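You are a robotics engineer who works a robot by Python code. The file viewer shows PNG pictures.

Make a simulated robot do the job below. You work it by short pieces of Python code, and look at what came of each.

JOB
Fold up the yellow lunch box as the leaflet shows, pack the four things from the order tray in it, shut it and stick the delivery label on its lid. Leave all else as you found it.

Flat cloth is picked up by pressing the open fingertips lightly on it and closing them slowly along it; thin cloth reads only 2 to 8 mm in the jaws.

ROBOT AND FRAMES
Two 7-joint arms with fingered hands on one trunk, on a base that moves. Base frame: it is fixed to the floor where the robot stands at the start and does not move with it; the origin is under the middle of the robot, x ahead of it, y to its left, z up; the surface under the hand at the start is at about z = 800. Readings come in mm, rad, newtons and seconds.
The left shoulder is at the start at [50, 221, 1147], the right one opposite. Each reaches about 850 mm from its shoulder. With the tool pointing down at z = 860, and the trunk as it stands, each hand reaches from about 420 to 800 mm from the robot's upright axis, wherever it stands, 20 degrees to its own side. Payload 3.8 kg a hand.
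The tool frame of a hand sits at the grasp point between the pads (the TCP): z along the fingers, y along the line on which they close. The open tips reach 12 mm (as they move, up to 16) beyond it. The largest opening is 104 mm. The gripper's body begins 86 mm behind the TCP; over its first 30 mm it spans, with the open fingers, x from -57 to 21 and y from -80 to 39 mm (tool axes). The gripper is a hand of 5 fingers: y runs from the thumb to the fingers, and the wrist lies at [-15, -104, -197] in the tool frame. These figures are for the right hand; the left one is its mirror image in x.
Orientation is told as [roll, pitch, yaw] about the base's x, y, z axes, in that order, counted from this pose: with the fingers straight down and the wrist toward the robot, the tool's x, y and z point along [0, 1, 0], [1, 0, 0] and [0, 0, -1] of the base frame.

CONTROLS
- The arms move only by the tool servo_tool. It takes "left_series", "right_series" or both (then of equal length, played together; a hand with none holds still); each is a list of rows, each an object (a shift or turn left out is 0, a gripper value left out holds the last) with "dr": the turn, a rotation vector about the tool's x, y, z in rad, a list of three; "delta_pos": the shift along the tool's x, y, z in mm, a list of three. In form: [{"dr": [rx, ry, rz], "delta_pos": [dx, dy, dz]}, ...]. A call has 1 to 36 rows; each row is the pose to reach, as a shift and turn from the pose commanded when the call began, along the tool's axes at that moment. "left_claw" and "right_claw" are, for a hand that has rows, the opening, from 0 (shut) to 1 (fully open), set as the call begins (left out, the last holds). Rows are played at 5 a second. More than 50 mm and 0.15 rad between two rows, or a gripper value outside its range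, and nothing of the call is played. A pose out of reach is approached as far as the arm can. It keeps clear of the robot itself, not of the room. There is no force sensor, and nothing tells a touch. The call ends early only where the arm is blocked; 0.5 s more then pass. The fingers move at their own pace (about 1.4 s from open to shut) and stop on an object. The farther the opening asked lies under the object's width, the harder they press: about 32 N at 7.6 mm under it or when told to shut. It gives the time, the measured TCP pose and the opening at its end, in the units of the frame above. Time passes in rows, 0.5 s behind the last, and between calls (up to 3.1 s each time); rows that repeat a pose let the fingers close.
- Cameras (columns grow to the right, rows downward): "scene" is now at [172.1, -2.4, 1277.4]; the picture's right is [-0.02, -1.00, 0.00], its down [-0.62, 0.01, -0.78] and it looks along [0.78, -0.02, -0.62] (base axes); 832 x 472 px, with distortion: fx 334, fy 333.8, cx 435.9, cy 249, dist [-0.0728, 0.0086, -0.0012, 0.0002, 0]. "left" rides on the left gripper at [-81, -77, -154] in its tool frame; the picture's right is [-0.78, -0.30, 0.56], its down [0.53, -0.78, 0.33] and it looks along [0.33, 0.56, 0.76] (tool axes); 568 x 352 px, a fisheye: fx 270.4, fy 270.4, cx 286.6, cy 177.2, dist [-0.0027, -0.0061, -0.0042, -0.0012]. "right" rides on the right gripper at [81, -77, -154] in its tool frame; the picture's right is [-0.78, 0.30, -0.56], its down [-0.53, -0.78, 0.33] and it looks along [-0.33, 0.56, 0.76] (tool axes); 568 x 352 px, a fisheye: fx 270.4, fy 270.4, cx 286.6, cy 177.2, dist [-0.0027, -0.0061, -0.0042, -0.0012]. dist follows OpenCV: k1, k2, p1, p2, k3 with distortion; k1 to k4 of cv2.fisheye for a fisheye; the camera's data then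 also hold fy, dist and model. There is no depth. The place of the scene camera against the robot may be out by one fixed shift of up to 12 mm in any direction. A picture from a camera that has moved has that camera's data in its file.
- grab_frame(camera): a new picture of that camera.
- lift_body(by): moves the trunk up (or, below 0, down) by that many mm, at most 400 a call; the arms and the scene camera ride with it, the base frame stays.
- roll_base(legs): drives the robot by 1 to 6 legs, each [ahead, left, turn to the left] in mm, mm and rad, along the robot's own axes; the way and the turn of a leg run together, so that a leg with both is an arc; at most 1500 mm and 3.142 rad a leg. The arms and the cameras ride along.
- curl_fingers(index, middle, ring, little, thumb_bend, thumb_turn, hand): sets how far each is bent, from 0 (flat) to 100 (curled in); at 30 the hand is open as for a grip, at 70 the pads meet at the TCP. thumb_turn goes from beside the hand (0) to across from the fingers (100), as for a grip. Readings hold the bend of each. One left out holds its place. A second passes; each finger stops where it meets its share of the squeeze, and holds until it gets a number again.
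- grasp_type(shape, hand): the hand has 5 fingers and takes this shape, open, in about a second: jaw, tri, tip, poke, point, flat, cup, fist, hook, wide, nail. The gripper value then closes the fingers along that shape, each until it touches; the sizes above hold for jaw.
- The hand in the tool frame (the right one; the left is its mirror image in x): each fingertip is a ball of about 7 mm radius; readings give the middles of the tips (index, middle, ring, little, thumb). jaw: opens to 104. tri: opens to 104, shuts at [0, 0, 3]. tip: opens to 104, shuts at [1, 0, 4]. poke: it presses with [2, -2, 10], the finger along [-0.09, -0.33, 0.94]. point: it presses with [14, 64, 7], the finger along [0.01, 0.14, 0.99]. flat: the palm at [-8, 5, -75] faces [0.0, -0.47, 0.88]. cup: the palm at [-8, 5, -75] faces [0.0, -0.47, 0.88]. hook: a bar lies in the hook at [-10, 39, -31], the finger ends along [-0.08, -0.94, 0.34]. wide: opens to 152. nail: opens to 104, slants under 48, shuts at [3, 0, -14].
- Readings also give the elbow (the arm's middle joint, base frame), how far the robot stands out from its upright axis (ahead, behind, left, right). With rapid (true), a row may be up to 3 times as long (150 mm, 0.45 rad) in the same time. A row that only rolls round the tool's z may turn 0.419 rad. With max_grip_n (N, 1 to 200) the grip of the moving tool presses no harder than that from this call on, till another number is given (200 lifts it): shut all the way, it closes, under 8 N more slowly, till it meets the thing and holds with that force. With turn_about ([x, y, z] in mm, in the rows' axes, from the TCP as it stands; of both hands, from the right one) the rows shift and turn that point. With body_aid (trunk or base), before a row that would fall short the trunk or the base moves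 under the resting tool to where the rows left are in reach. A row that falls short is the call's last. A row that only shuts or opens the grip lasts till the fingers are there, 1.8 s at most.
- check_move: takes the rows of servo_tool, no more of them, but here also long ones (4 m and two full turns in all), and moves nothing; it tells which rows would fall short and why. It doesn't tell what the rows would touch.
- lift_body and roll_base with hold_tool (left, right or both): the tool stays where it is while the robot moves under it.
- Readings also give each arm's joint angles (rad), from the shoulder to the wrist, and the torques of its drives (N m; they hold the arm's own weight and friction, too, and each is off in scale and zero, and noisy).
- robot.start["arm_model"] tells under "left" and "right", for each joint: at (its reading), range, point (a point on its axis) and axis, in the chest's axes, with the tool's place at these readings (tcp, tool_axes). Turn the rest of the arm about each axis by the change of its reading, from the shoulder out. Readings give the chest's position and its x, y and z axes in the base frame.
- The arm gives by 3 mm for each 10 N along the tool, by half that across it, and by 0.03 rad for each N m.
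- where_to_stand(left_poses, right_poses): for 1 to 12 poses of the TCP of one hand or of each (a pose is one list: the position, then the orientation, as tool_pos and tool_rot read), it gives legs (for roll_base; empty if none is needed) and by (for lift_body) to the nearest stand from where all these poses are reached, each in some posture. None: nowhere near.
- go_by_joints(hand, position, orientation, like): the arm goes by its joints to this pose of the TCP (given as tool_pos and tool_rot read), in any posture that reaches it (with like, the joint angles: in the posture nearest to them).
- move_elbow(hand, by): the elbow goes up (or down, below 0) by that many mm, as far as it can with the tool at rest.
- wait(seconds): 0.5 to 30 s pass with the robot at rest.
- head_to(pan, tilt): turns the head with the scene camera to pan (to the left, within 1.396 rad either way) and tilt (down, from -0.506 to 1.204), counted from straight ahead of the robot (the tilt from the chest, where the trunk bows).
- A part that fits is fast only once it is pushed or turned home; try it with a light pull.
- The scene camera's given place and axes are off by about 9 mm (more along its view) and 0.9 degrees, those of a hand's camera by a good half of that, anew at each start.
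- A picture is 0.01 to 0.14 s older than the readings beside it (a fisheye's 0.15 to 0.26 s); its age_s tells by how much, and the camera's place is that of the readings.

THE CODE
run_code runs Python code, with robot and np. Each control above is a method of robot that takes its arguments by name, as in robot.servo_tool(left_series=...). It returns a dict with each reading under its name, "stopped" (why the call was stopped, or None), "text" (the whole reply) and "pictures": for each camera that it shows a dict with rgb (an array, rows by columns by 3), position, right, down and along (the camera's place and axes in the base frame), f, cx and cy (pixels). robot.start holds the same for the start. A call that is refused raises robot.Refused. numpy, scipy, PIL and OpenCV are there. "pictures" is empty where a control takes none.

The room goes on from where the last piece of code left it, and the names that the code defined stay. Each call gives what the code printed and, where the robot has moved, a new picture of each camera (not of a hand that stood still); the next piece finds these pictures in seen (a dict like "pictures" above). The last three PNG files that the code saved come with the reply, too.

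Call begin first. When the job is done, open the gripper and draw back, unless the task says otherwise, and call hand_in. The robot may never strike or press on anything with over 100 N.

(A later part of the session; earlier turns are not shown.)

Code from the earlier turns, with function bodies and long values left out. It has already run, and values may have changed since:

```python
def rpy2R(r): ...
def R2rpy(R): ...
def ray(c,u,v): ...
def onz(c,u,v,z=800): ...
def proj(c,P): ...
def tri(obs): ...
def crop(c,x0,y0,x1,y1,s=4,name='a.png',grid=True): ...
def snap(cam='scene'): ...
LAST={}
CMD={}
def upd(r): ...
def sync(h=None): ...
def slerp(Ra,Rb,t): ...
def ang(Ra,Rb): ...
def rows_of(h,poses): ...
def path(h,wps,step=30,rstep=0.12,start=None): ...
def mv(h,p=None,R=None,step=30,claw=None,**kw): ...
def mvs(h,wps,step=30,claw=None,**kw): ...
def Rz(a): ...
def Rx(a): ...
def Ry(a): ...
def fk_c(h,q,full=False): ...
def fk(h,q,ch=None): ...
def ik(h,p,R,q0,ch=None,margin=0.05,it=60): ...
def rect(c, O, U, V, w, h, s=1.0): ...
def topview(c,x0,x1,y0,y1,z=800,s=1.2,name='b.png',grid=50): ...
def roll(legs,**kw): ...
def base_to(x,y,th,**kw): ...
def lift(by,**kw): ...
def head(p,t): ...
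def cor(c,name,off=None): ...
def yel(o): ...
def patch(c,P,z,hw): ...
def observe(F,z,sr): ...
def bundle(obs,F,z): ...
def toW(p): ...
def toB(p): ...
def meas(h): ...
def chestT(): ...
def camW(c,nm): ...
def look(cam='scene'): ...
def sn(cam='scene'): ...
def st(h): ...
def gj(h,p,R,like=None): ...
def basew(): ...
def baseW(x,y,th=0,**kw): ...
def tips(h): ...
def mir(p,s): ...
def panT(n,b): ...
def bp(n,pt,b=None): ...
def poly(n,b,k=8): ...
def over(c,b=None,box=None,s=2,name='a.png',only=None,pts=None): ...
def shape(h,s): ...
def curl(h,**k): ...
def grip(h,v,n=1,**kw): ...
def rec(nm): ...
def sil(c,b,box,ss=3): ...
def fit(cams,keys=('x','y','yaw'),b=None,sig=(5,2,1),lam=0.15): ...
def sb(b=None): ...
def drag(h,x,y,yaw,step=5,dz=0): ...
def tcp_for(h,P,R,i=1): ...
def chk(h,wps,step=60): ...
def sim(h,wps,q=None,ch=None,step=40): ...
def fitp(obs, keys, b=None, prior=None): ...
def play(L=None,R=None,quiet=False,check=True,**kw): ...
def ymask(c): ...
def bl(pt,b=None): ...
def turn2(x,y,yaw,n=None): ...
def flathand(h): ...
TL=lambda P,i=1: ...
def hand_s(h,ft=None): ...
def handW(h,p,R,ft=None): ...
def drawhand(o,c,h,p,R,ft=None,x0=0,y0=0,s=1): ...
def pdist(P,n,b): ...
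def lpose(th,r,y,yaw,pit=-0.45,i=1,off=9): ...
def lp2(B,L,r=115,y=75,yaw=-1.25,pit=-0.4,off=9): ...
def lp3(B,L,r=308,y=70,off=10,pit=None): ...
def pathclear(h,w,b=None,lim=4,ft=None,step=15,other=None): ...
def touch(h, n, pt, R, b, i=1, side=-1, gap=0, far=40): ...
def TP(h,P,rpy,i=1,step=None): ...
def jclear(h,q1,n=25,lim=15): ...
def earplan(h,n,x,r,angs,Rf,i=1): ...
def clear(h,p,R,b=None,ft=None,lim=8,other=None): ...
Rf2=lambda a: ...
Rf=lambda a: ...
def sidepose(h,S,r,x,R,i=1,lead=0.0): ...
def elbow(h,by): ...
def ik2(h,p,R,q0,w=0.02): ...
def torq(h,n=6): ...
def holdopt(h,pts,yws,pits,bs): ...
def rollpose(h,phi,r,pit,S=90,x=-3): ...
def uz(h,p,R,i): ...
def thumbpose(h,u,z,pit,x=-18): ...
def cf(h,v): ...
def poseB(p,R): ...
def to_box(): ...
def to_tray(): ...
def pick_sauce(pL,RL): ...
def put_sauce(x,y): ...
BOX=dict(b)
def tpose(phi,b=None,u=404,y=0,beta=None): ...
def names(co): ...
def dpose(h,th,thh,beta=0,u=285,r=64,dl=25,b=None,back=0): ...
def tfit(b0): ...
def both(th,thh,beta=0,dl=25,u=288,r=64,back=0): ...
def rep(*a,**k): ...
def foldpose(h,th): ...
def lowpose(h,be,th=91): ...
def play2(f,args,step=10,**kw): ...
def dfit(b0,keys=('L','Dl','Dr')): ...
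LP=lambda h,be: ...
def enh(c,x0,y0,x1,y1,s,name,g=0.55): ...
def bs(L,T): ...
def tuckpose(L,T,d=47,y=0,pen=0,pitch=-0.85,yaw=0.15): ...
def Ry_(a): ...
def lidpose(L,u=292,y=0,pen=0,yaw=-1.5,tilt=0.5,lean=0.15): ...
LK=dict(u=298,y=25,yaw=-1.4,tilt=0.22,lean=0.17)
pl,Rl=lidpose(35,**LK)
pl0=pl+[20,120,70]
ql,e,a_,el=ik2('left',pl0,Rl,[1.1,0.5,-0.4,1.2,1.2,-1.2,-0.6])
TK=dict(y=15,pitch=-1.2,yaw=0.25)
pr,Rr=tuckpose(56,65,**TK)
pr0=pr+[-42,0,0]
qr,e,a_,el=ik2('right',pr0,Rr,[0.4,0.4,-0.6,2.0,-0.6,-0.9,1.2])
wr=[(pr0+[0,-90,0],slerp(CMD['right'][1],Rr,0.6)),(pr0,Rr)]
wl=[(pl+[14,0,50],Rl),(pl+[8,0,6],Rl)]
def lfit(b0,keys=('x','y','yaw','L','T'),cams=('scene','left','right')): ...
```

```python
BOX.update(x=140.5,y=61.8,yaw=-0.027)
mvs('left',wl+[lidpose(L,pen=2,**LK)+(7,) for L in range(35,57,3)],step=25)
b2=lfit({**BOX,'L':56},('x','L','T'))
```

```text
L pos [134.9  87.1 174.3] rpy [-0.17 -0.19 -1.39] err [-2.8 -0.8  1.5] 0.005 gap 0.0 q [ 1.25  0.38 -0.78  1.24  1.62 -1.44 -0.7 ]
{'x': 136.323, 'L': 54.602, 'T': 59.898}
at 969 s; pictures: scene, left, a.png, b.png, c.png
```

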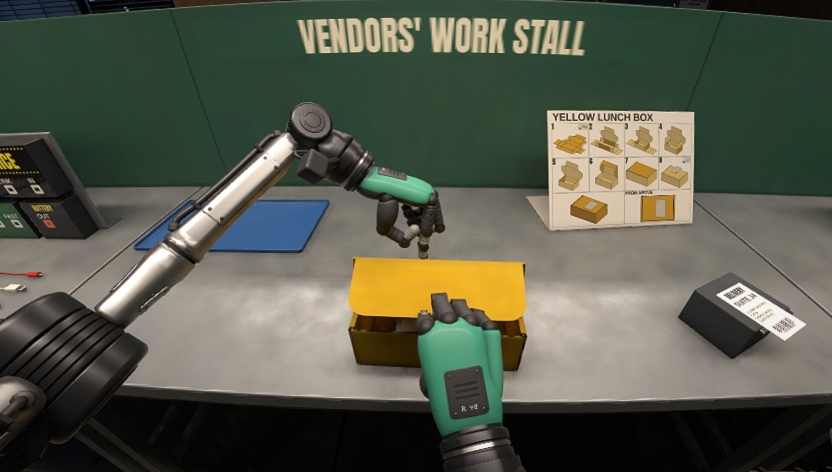

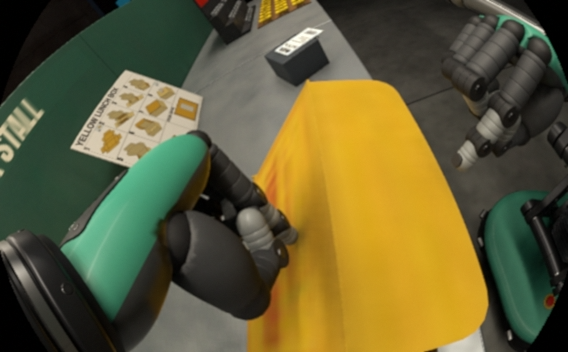

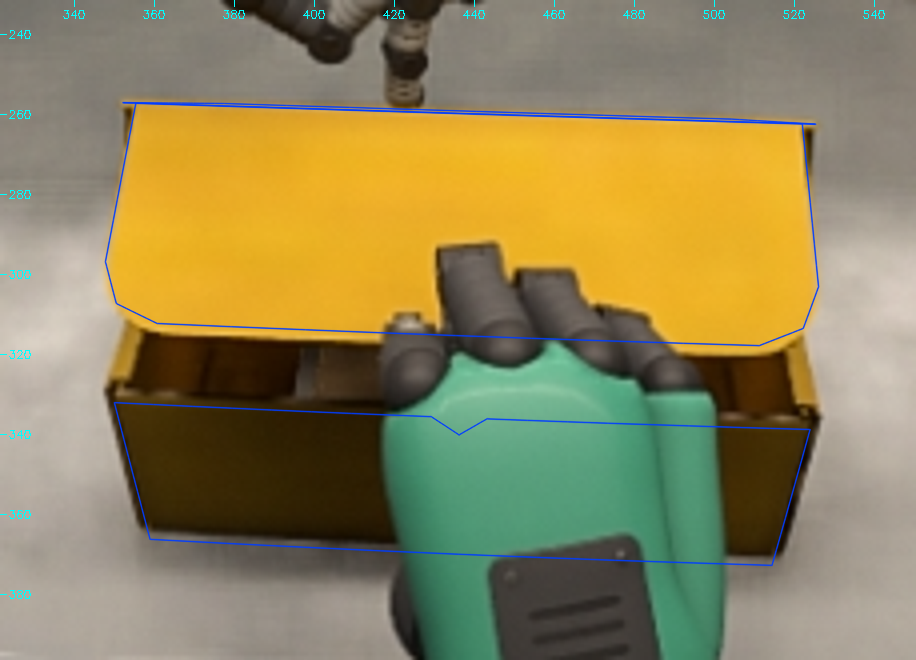

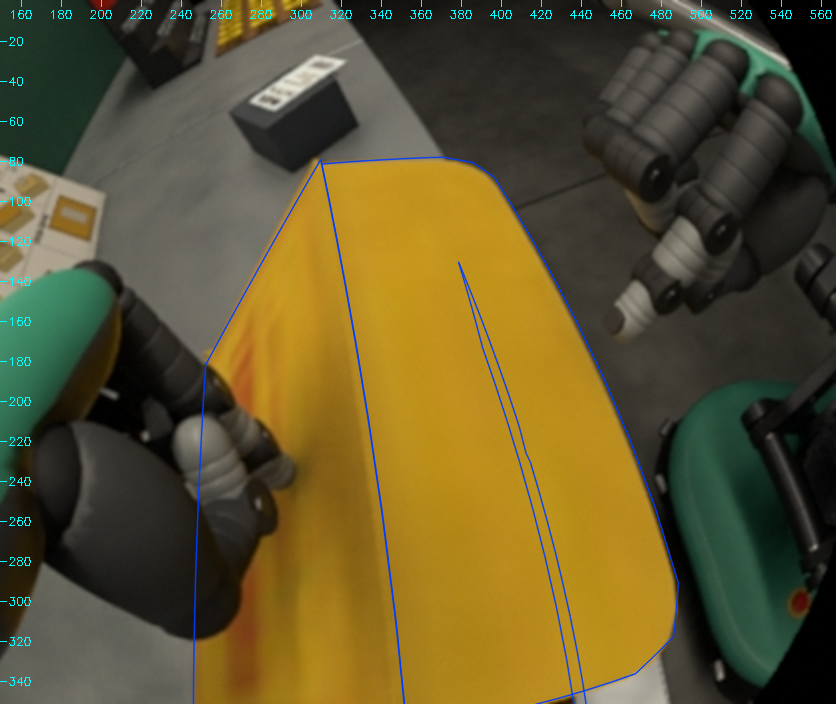

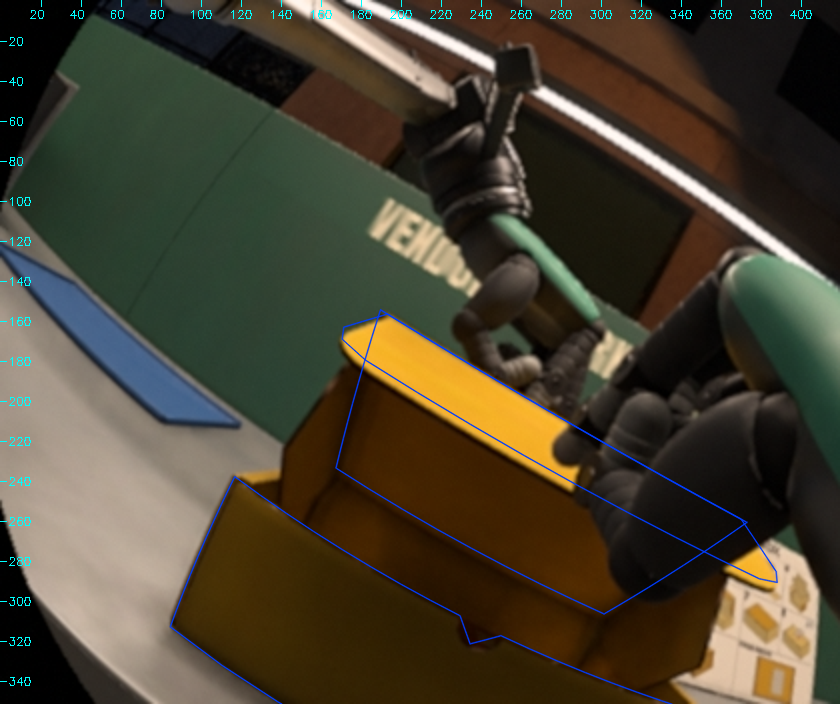

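```python
BOX['B']=88.5
w=[tuckpose(55,58,**TK)+(15,)]+[tuckpose(55,T,pen=min(4,(T-62)/8),**TK)+(6,) for T in range(63,108,4)]
mvs('right',w)
b2=lfit({**BOX,'L':55,'T':105},('x','B','L','T'))
print(bp('T',(420,0),b2),bp('F',(-173.2,20),b2),st('left'))
```

```text
R pos [ 70.6  75.3 150. ] rpy [-0.   -1.2   0.22] err [-2.5  0.3 -0.1] 0.003 gap 0.1 q [ 1.05  0.65 -1.67  2.08 -1.03 -1.34  1.8 ]
{'x': 154.762, 'B': 91.853, 'L': 54.434, 'T': 96.979}
[ 63.     64.278 114.357] [68.317 84.142 90.47 ] L pos [134.4  86.9 174.3] rpy [-0.17 -0.19 -1.39] err [-3.3 -1.   1.5] 0.005 gap 0.0 q [ 1.25  0.38 -0.78  1.23  1.62 -1.44 -0.7 ]
at 972 s; pictures: scene, right, a.png, b.png, c.png
```

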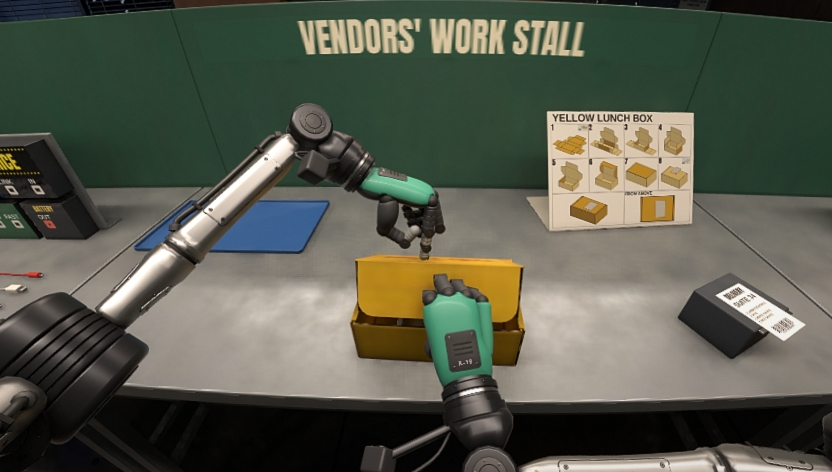

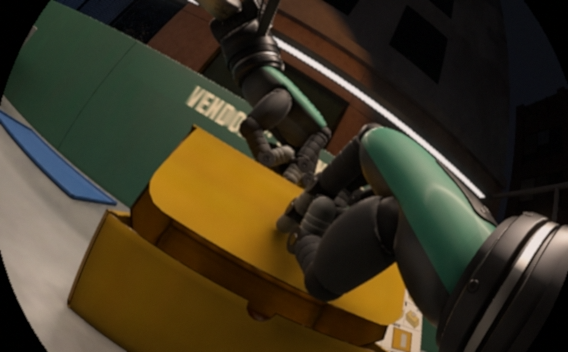

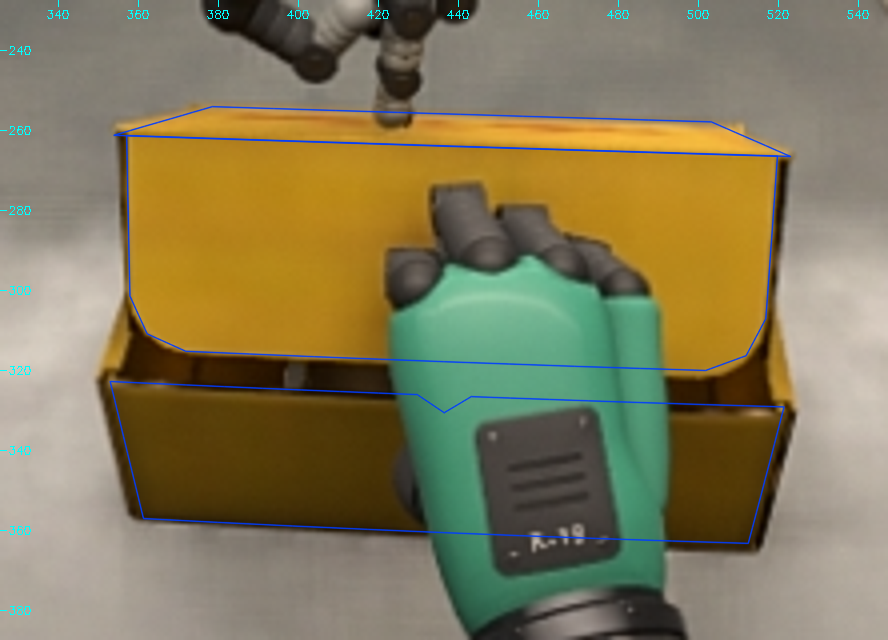

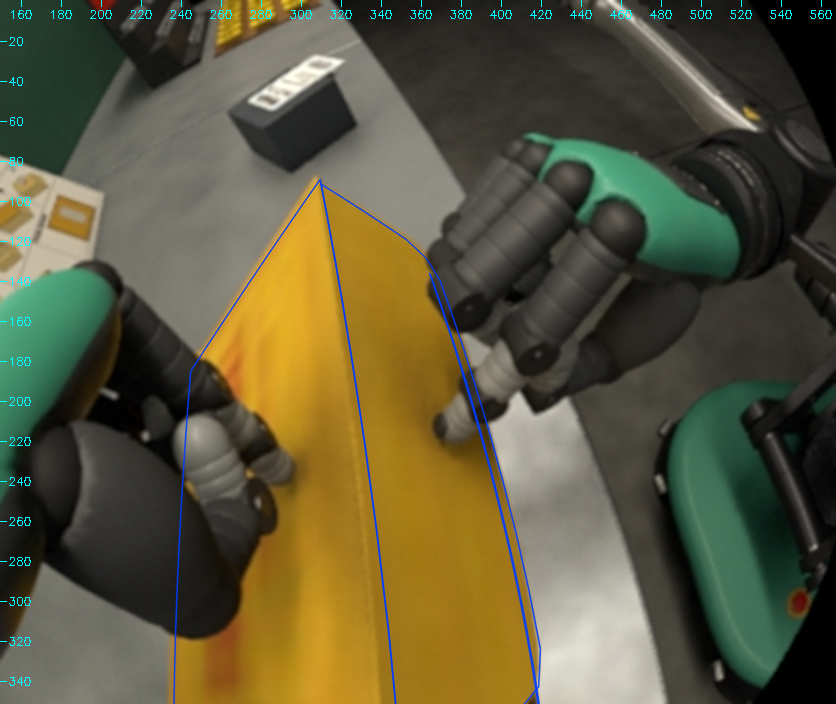

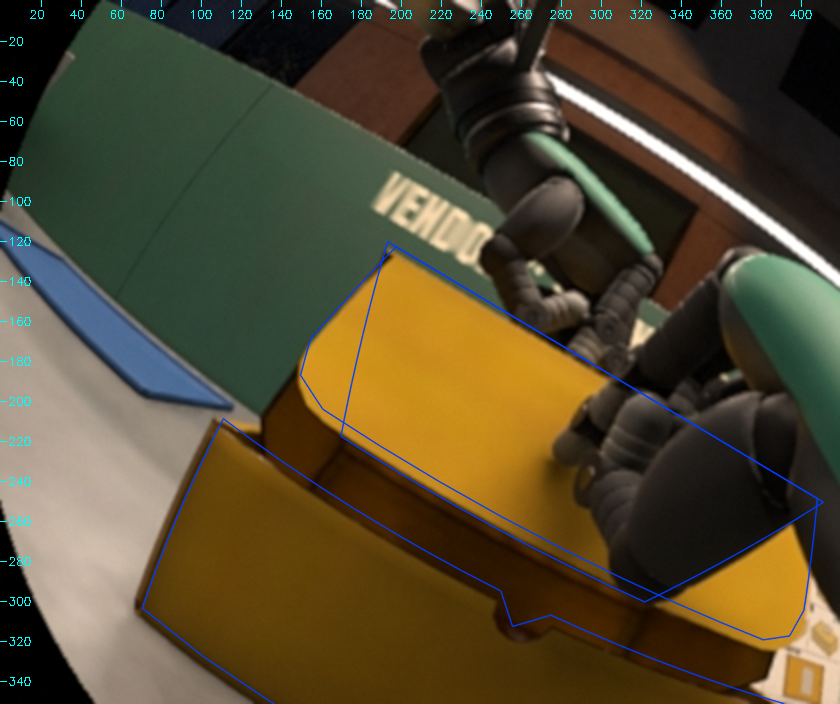

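```python
c=look('scene');cr=look('right');cl=look('left')
enh(c,340,245,400,370,8,'a.png',0.7);enh(c,480,250,540,375,8,'b.png',0.7);enh(cr,50,110,230,320,5,'c.png',0.6)
for h,n in(('left','L'),('right','T')):
    Rt,tt=panT(n,b2);print(tips(h)[0],((tips(h)-tt)@Rt)[0].round(1),LAST[h+'_fingertips'][0])
```

```text
[131.924  86.012 171.524] [306.6  23.6  -7.4] [-2.1, -0.1, 3.2]
[ 73.075  77.962 150.019] [383.8  14.   -7.4] [2.0, 1.1, 2.8]
at 972 s; pictures: a.png, b.png, c.png
```

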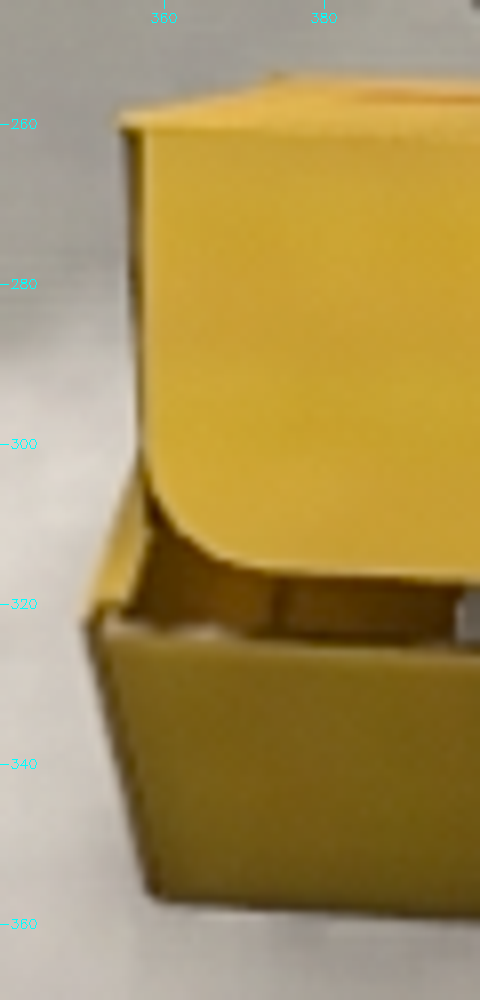

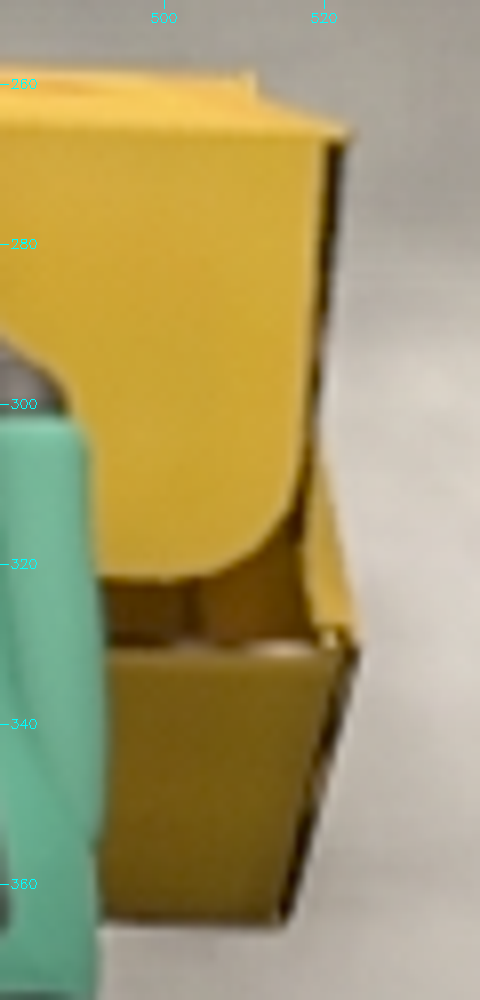

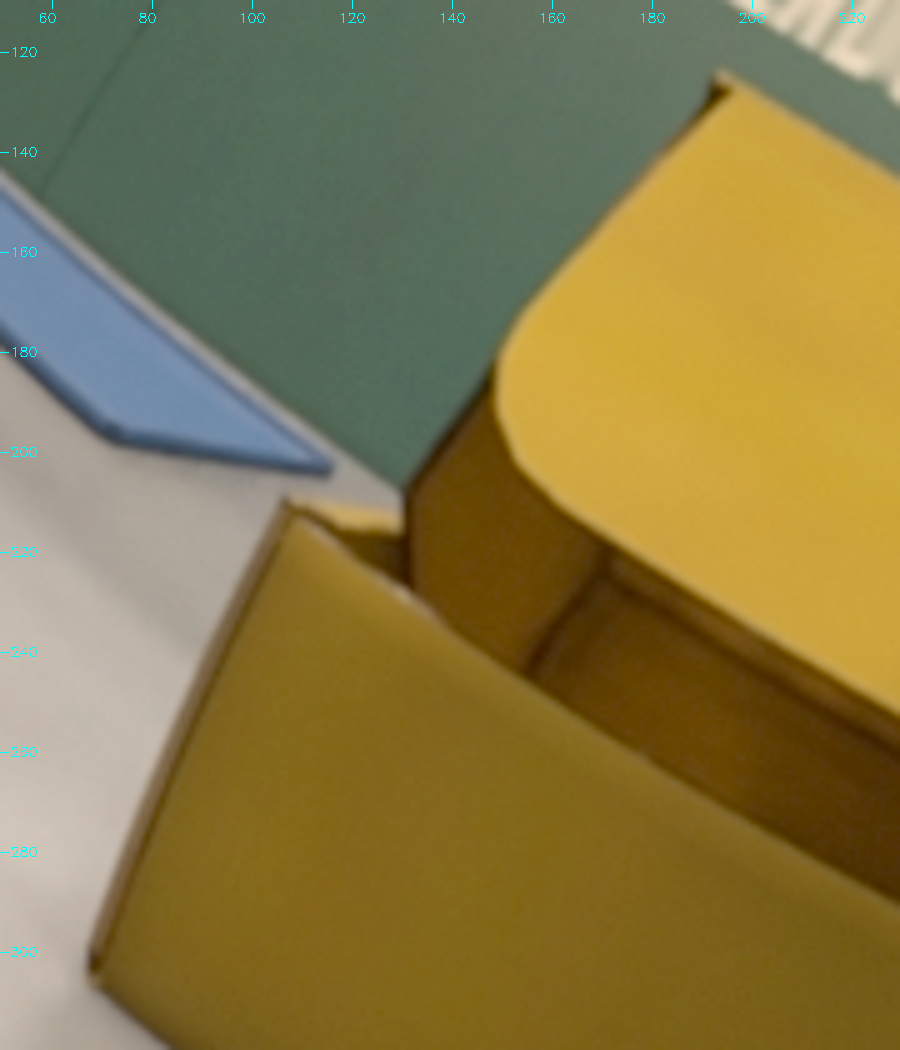

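```python
BOX.update(x=153,B=90.5,L=55)
mvs('right',[tuckpose(56,T,d=43,**TK) for T in (90,80,70,60)]+[(tuckpose(56,60,**TK)[0]+[-25,0,0],Rr)],step=12)
b2=lfit({**BOX,'L':55,'T':65},('x','B','L'))
BOX.update(x=b2['x'],B=b2['B'])
LK2={**LK,'u':238,'lean':0.2}
for L in(48,52,56,72,90):
    pl,Rl=lidpose(L,**LK2);print(L,pl.round(),clear('left',pl,Rl,bs(L,65),lim=14),sim('left',[(pl,Rl)]))
```

```text
R pos [ 26.2  76.8 171.2] rpy [-0.   -1.2   0.22] err [ 0.5 -0.1  0.8] 0.003 gap 0.1 q [ 1.05  0.67 -1.7   2.24 -1.04 -1.44  1.69]
{'x': 155.063, 'B': 91.247, 'L': 55.425}
48 [199.  85. 143.] {'L:I': 8, 'L:Itip': -1} (np.float64(0.0), np.float64(0.56), array([ 1.44,  0.16, -0.86,  0.62,  1.69, -1.45, -1.02]), array([-91., 311., 287.]))
52 [196.  86. 140.] {'L:I': 8, 'L:Itip': -1} (np.float64(0.0), np.float64(0.57), array([ 1.42,  0.18, -0.87,  0.67,  1.69, -1.44, -1.  ]), array([-93., 316., 282.]))
56 [193.  86. 137.] {'L:I': 9, 'L:Itip': -1} (np.float64(0.0), np.float64(0.58), array([ 1.4 ,  0.19, -0.87,  0.7 ,  1.69, -1.43, -0.99]), array([-95., 321., 277.]))
72 [184.  86. 122.] {'L:I': 9, 'L:Itip': -1} (np.float64(0.0), np.float64(0.6), array([ 1.35,  0.23, -0.87,  0.8 ,  1.68, -1.41, -0.96]), array([-100.,  332.,  262.]))
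90 [178.  86. 103.] {'L:I': 9, 'L:Itip': -1} (np.float64(0.0), np.float64(0.61), array([ 1.31,  0.25, -0.89,  0.83,  1.69, -1.38, -0.97]), array([-105.,  337.,  251.]))
at 974 s; pictures: scene, right, a.png, b.png, c.png
```

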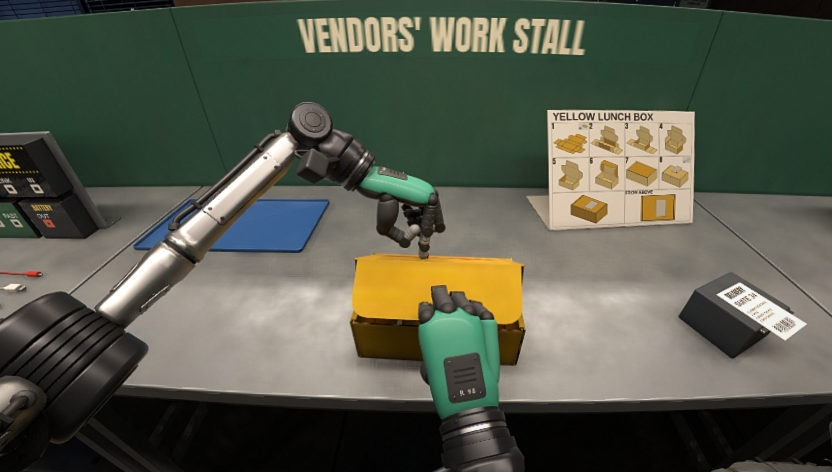

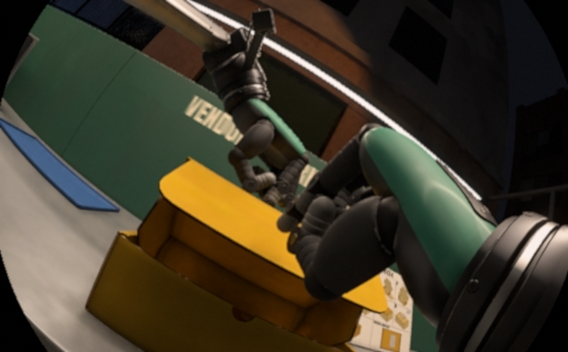

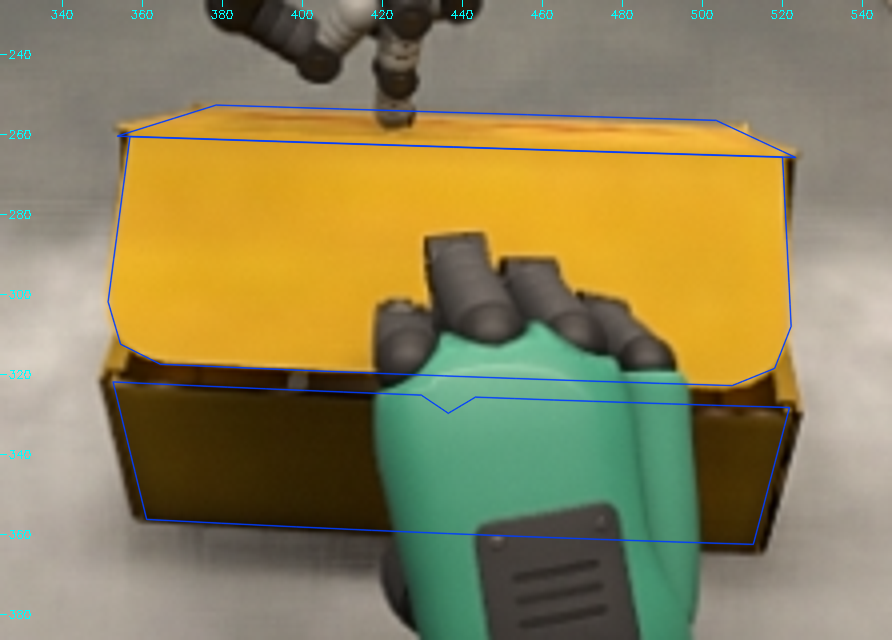

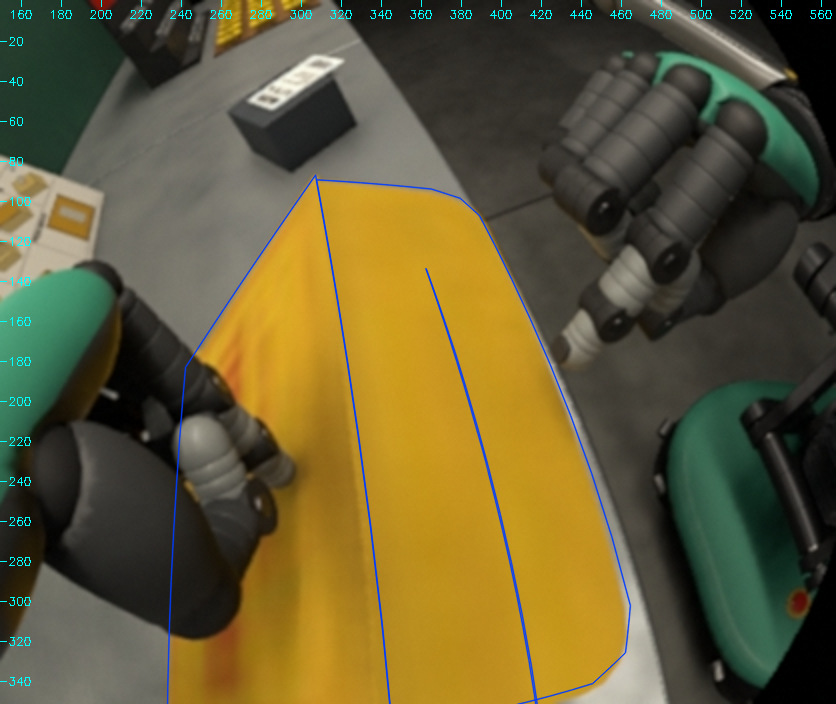

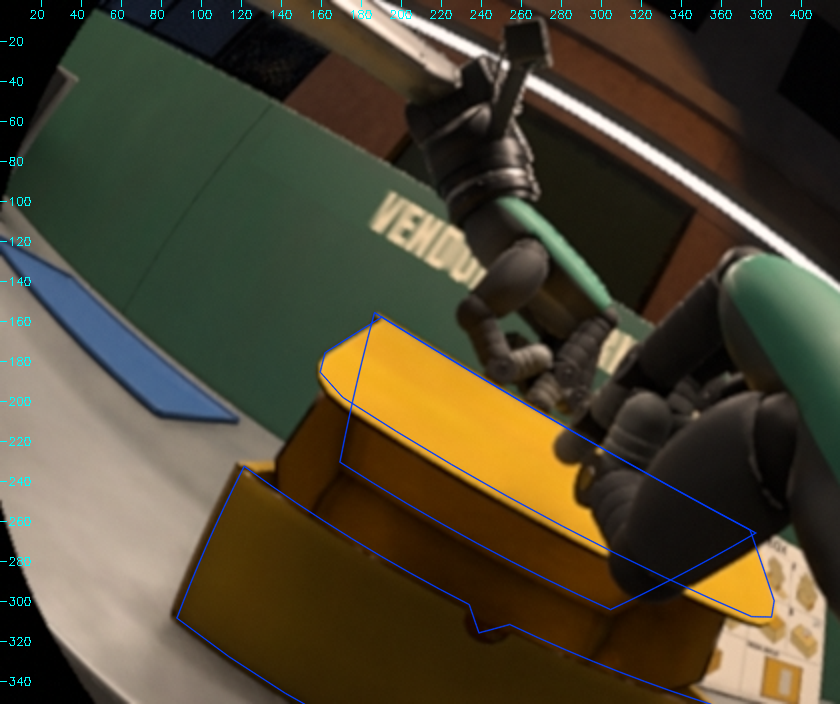

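```python
BOX.update(x=153,B=90.5,yaw=-0.033)
w=[lidpose(50,**{**LK,'u':304})]+[lidpose(L,**{**LK2,'u':u}) for L,u in((48,285),(46,262),(45,238))]+[lidpose(L,pen=4,**LK2)+(4,) for L in(48,51,54,56)]
mvs('left',w,step=10)
b2=lfit({**BOX,'L':55,'T':65},('x','yaw','B','L'))
Rt,tt=panT('L',b2);print(((tips('left')-tt)@Rt)[0])
```

```text
L pos [189.8  84.6 136.2] rpy [-0.2  -0.18 -1.39] err [-0.7 -0.8  2.3] 0.004 gap 0.0 q [ 1.38  0.17 -0.78  0.72  1.6  -1.46 -0.98]
{'x': 154.475, 'yaw': -0.04, 'B': 91.494, 'L': 55.138}
[239.956  22.593  -6.749]
at 978 s; pictures: scene, left, a.png, b.png, c.png
```

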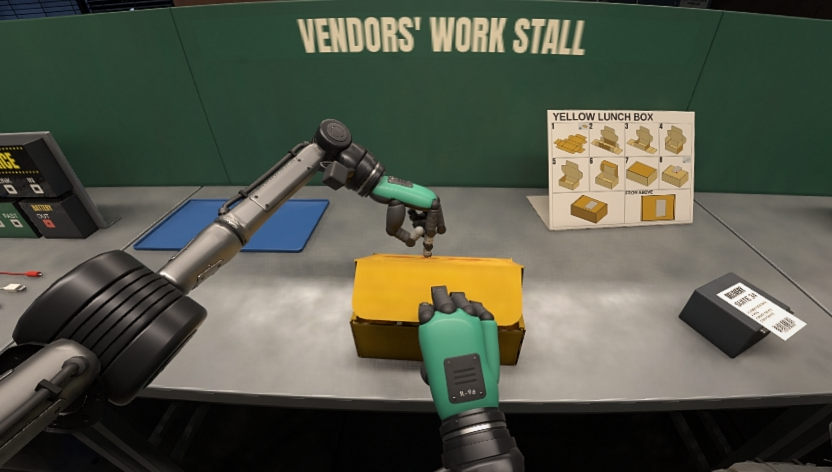

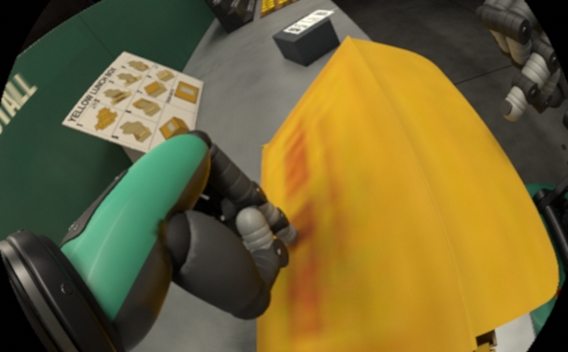

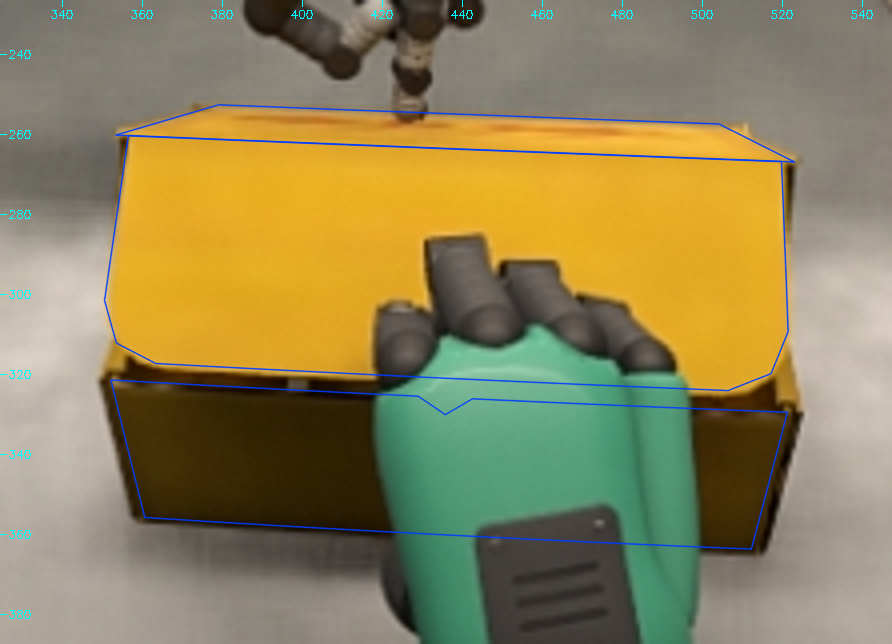

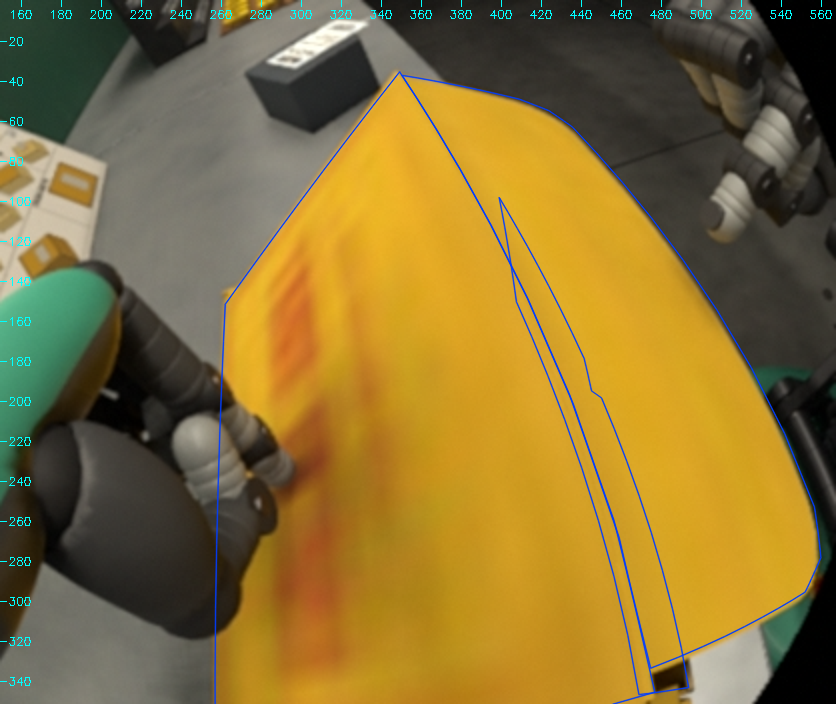

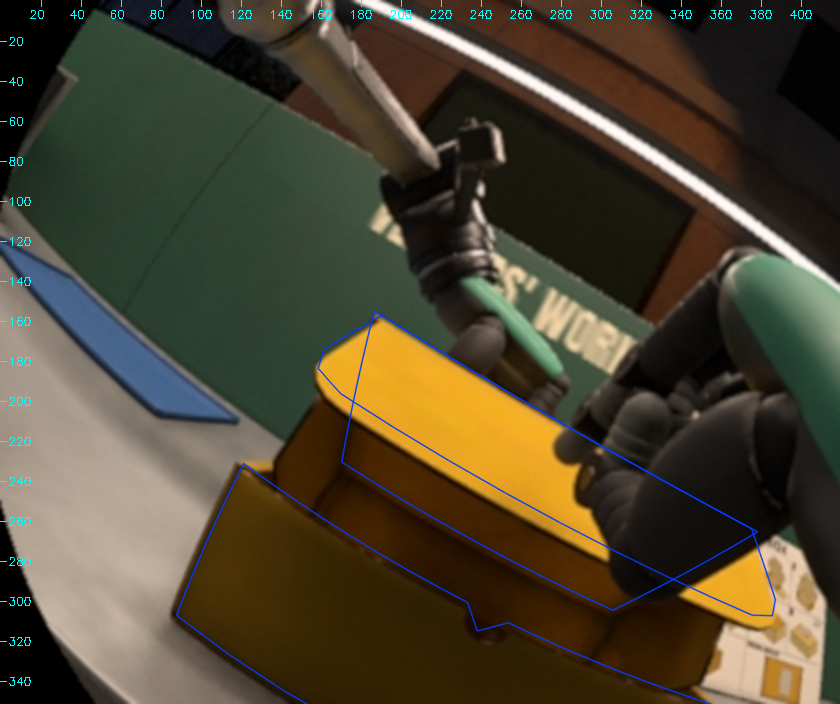

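```python
BOX.update(x=153.5,B=91,yaw=-0.036)
TK2={**TK,'y':18,'d':56}
w=[tuckpose(55.5,58,**TK2)+(15,)]+[tuckpose(55.5,T,pen=min(3,(T-62)/10),**{**TK2,'d':56-3*(T-63)/45})+(6,) for T in range(64,109,4)]
mvs('right',w)
b2=lfit({**BOX,'L':55,'T':106},('x','B','L','T'))
print(bp('T',(420,0),b2),bp('F',(-173.2,20),b2),st('left'))
for h,n in(('left','L'),('right','T')):
    Rt,tt=panT(n,b2);print(tips(h)[0],((tips(h)-tt)@Rt)[0].round(1))
```

```text
R pos [ 75.6  81.2 135.5] rpy [ 0.   -1.2   0.21] err [-1.7  1.3  1.1] 0.003 gap 0.1 q [ 1.05  0.61 -1.69  2.02 -1.04 -1.36  1.83]
{'x': 155.244, 'B': 91.648, 'L': 55.502, 'T': 105.683}
[ 74.626  64.704 107.369] [69.004 84.919 90.47 ] L pos [189.   84.7 135. ] rpy [-0.2  -0.18 -1.39] err [-1.5 -0.6  1.1] 0.002 gap 0.0 q [ 1.37  0.17 -0.78  0.71  1.6  -1.46 -0.98]
[186.868  81.413 131.929] [239.6  20.7  -5.4]
[ 76.426  83.731 133.791] [394.4  19.1  -6.7]
at 981 s; pictures: scene, right, a.png, b.png, c.png
```

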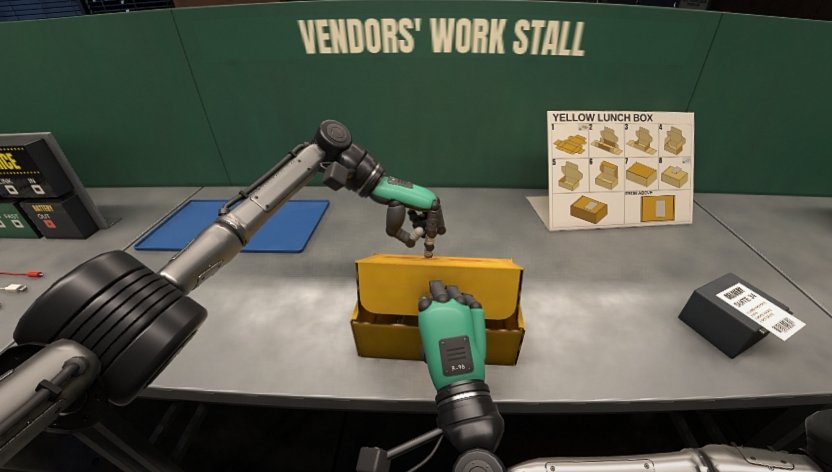

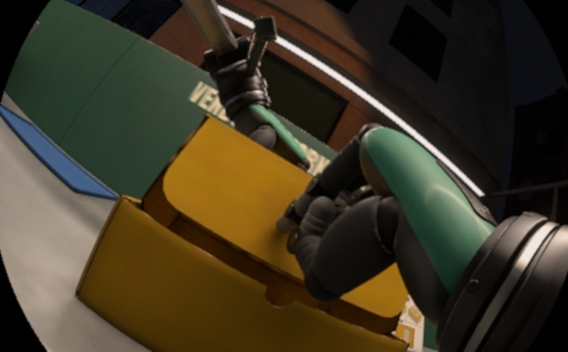

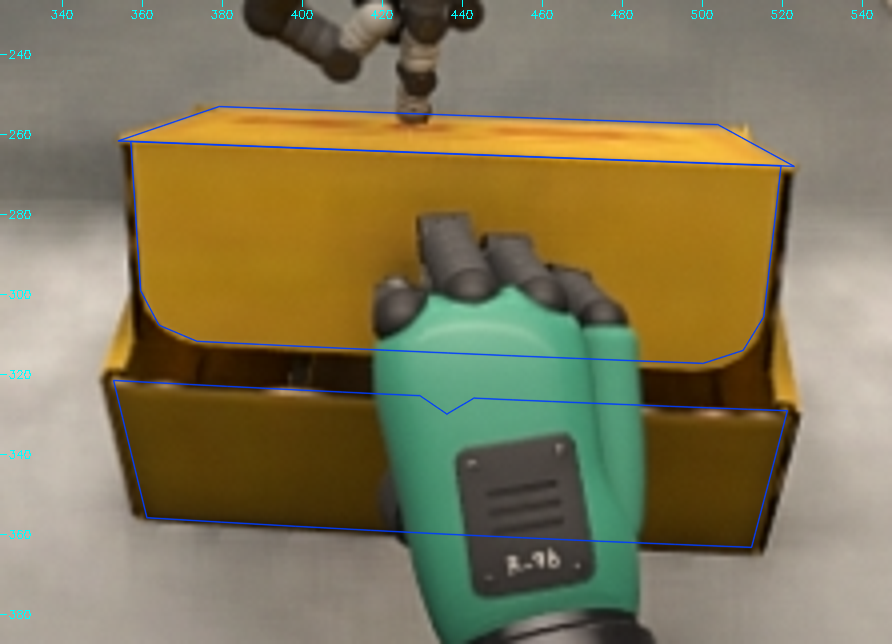

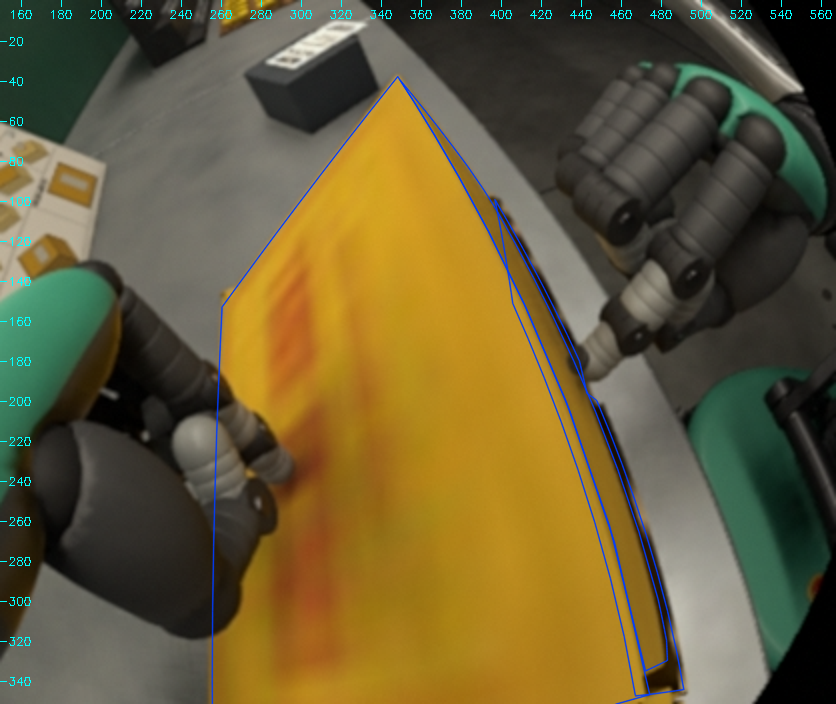

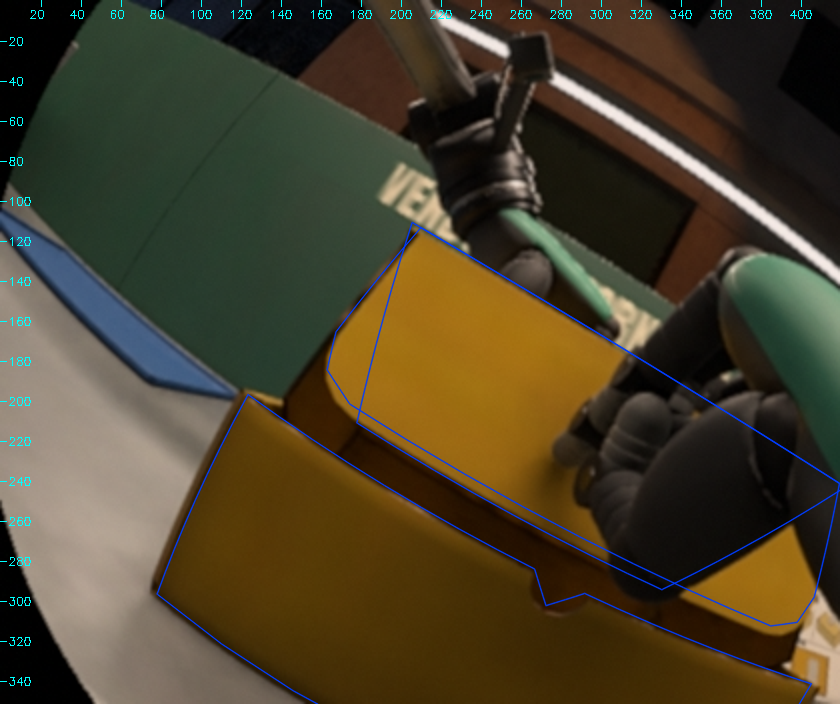

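```python
TK3={**TK2,'d':53}
Ls=[56,57.5,59,60.5,62,63.5,65,66.5,68]
play(L=[lidpose(L,pen=4.5,**LK2) for L in Ls],R=[tuckpose(L-0.5,110,pen=3,**TK3) for L in Ls])
b2=lfit({**BOX,'L':67,'T':107},('x','B','L','T'))
print(bp('T',(420,0),b2),bp('F',(-173.2,20),b2))
for h,n in(('left','L'),('right','T')):
    Rt,tt=panT(n,b2);print(tips(h)[0],((tips(h)-tt)@Rt)[0].round(1))
```

```text
L pos [180.8  86.  124.2] rpy [-0.2  -0.18 -1.39] err [-1.5 -3.1  2.9] 0.004 gap 0.0 q [ 1.32  0.21 -0.78  0.81  1.6  -1.44 -0.96]
R pos [ 73.   79.7 101.1] rpy [-0.   -1.2   0.22] err [-2.5 -0.3 -1.1] 0.004 gap 0.1 q [ 1.01  0.59 -1.73  1.93 -1.11 -1.37  1.9 ]
{'x': 153.104, 'B': 91.046, 'L': 67.969, 'T': 139.726}
[118.934  63.031  82.966] [66.864 84.919 90.47 ]
[177.329  87.823 122.729] [241.8  26.9  -6.8]
[75.758 82.179 99.336] [384.6  17.6 -30.6]
at 984 s; pictures: scene, right, left, a.png, b.png, c.png
```

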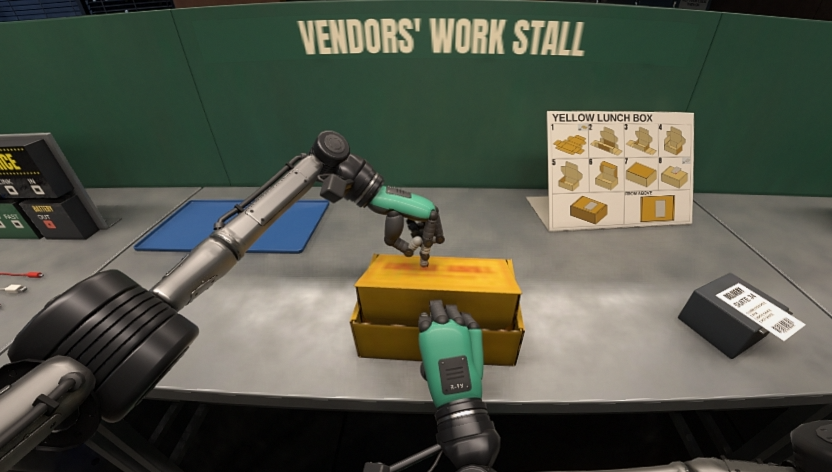

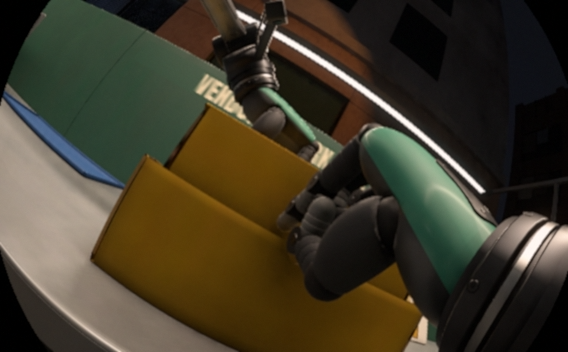

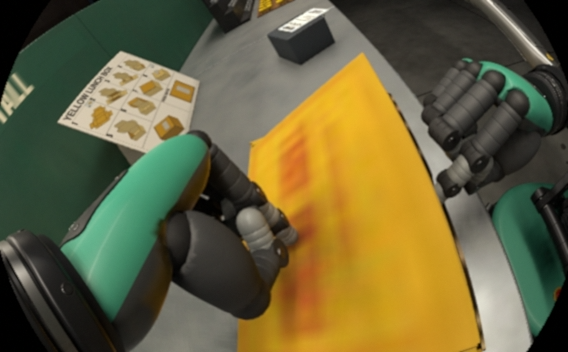

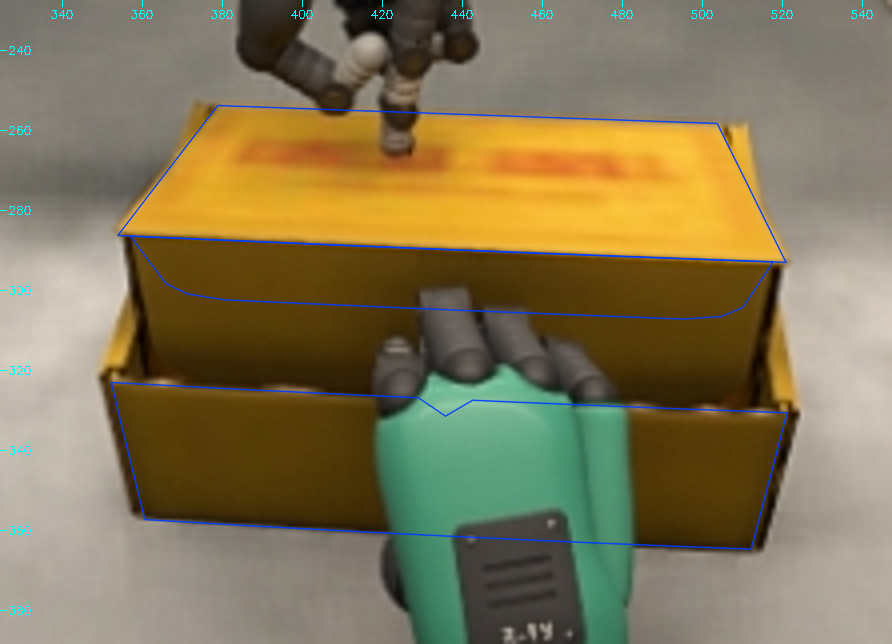

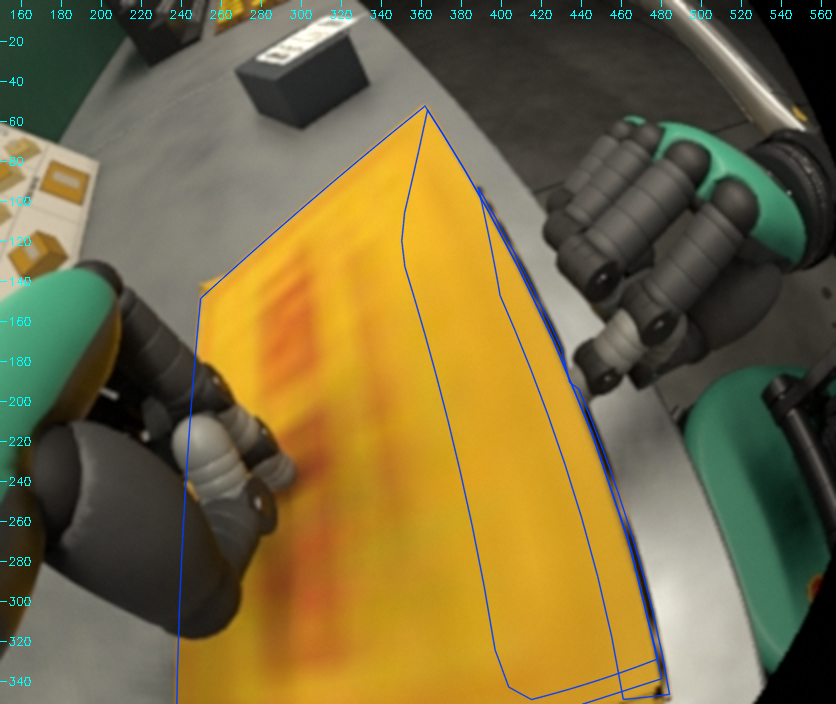

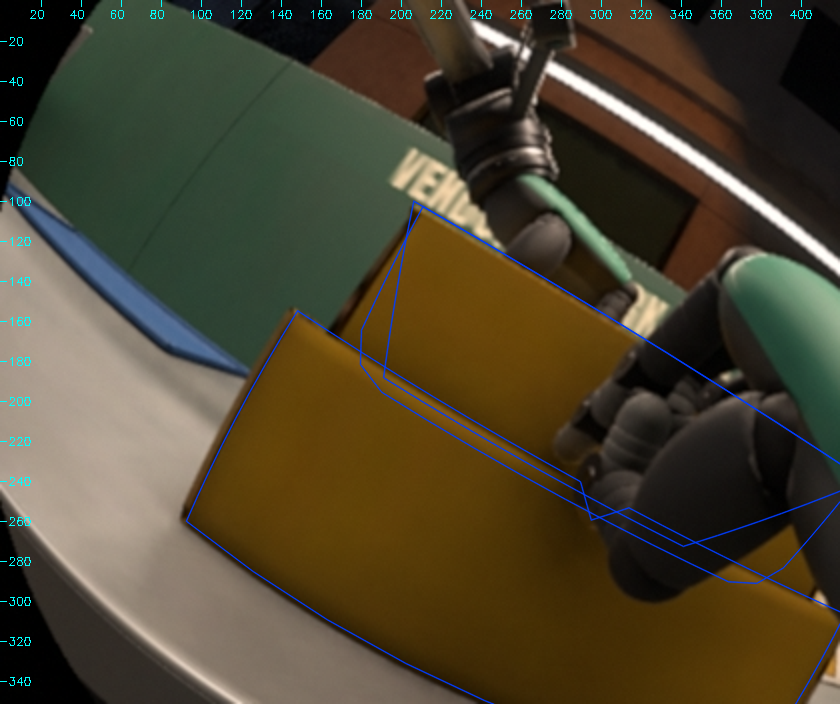

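```python
p=CMD['right'][0]
mvs('right',[(p+[-10,0,5],Rr,4),(p+[-55,0,25],Rr)],step=15)
mvs('left',[lidpose(L,pen=5.5,**LK2) for L in (70,72,74,76,78,80,82)],step=5)
b2=lfit({**BOX,'L':81,'T':98},('x','B','L'))
Rt,tt=panT('L',b2);print(tips('left')[0],((tips('left')-tt)@Rt)[0].round(1))
```

```text
R pos [ 21.3  81.2 125.9] rpy [-0.   -1.2   0.23] err [ 0.8  1.1 -1.3] 0.004 gap 0.1 q [ 0.99  0.64 -1.76  2.13 -1.14 -1.45  1.78]
L pos [176.1  86.6 107.2] rpy [-0.2  -0.18 -1.39] err [-2.2 -1.4  1.9] 0.004 gap 0.0 q [ 1.28  0.22 -0.78  0.83  1.59 -1.43 -0.96]
{'x': 153.581, 'B': 91.244, 'L': 83.101}
[174.18   86.046 104.951] [239.1  25.   -6.2]
at 988 s; pictures: scene, right, left, a.png, b.png, c.png
```

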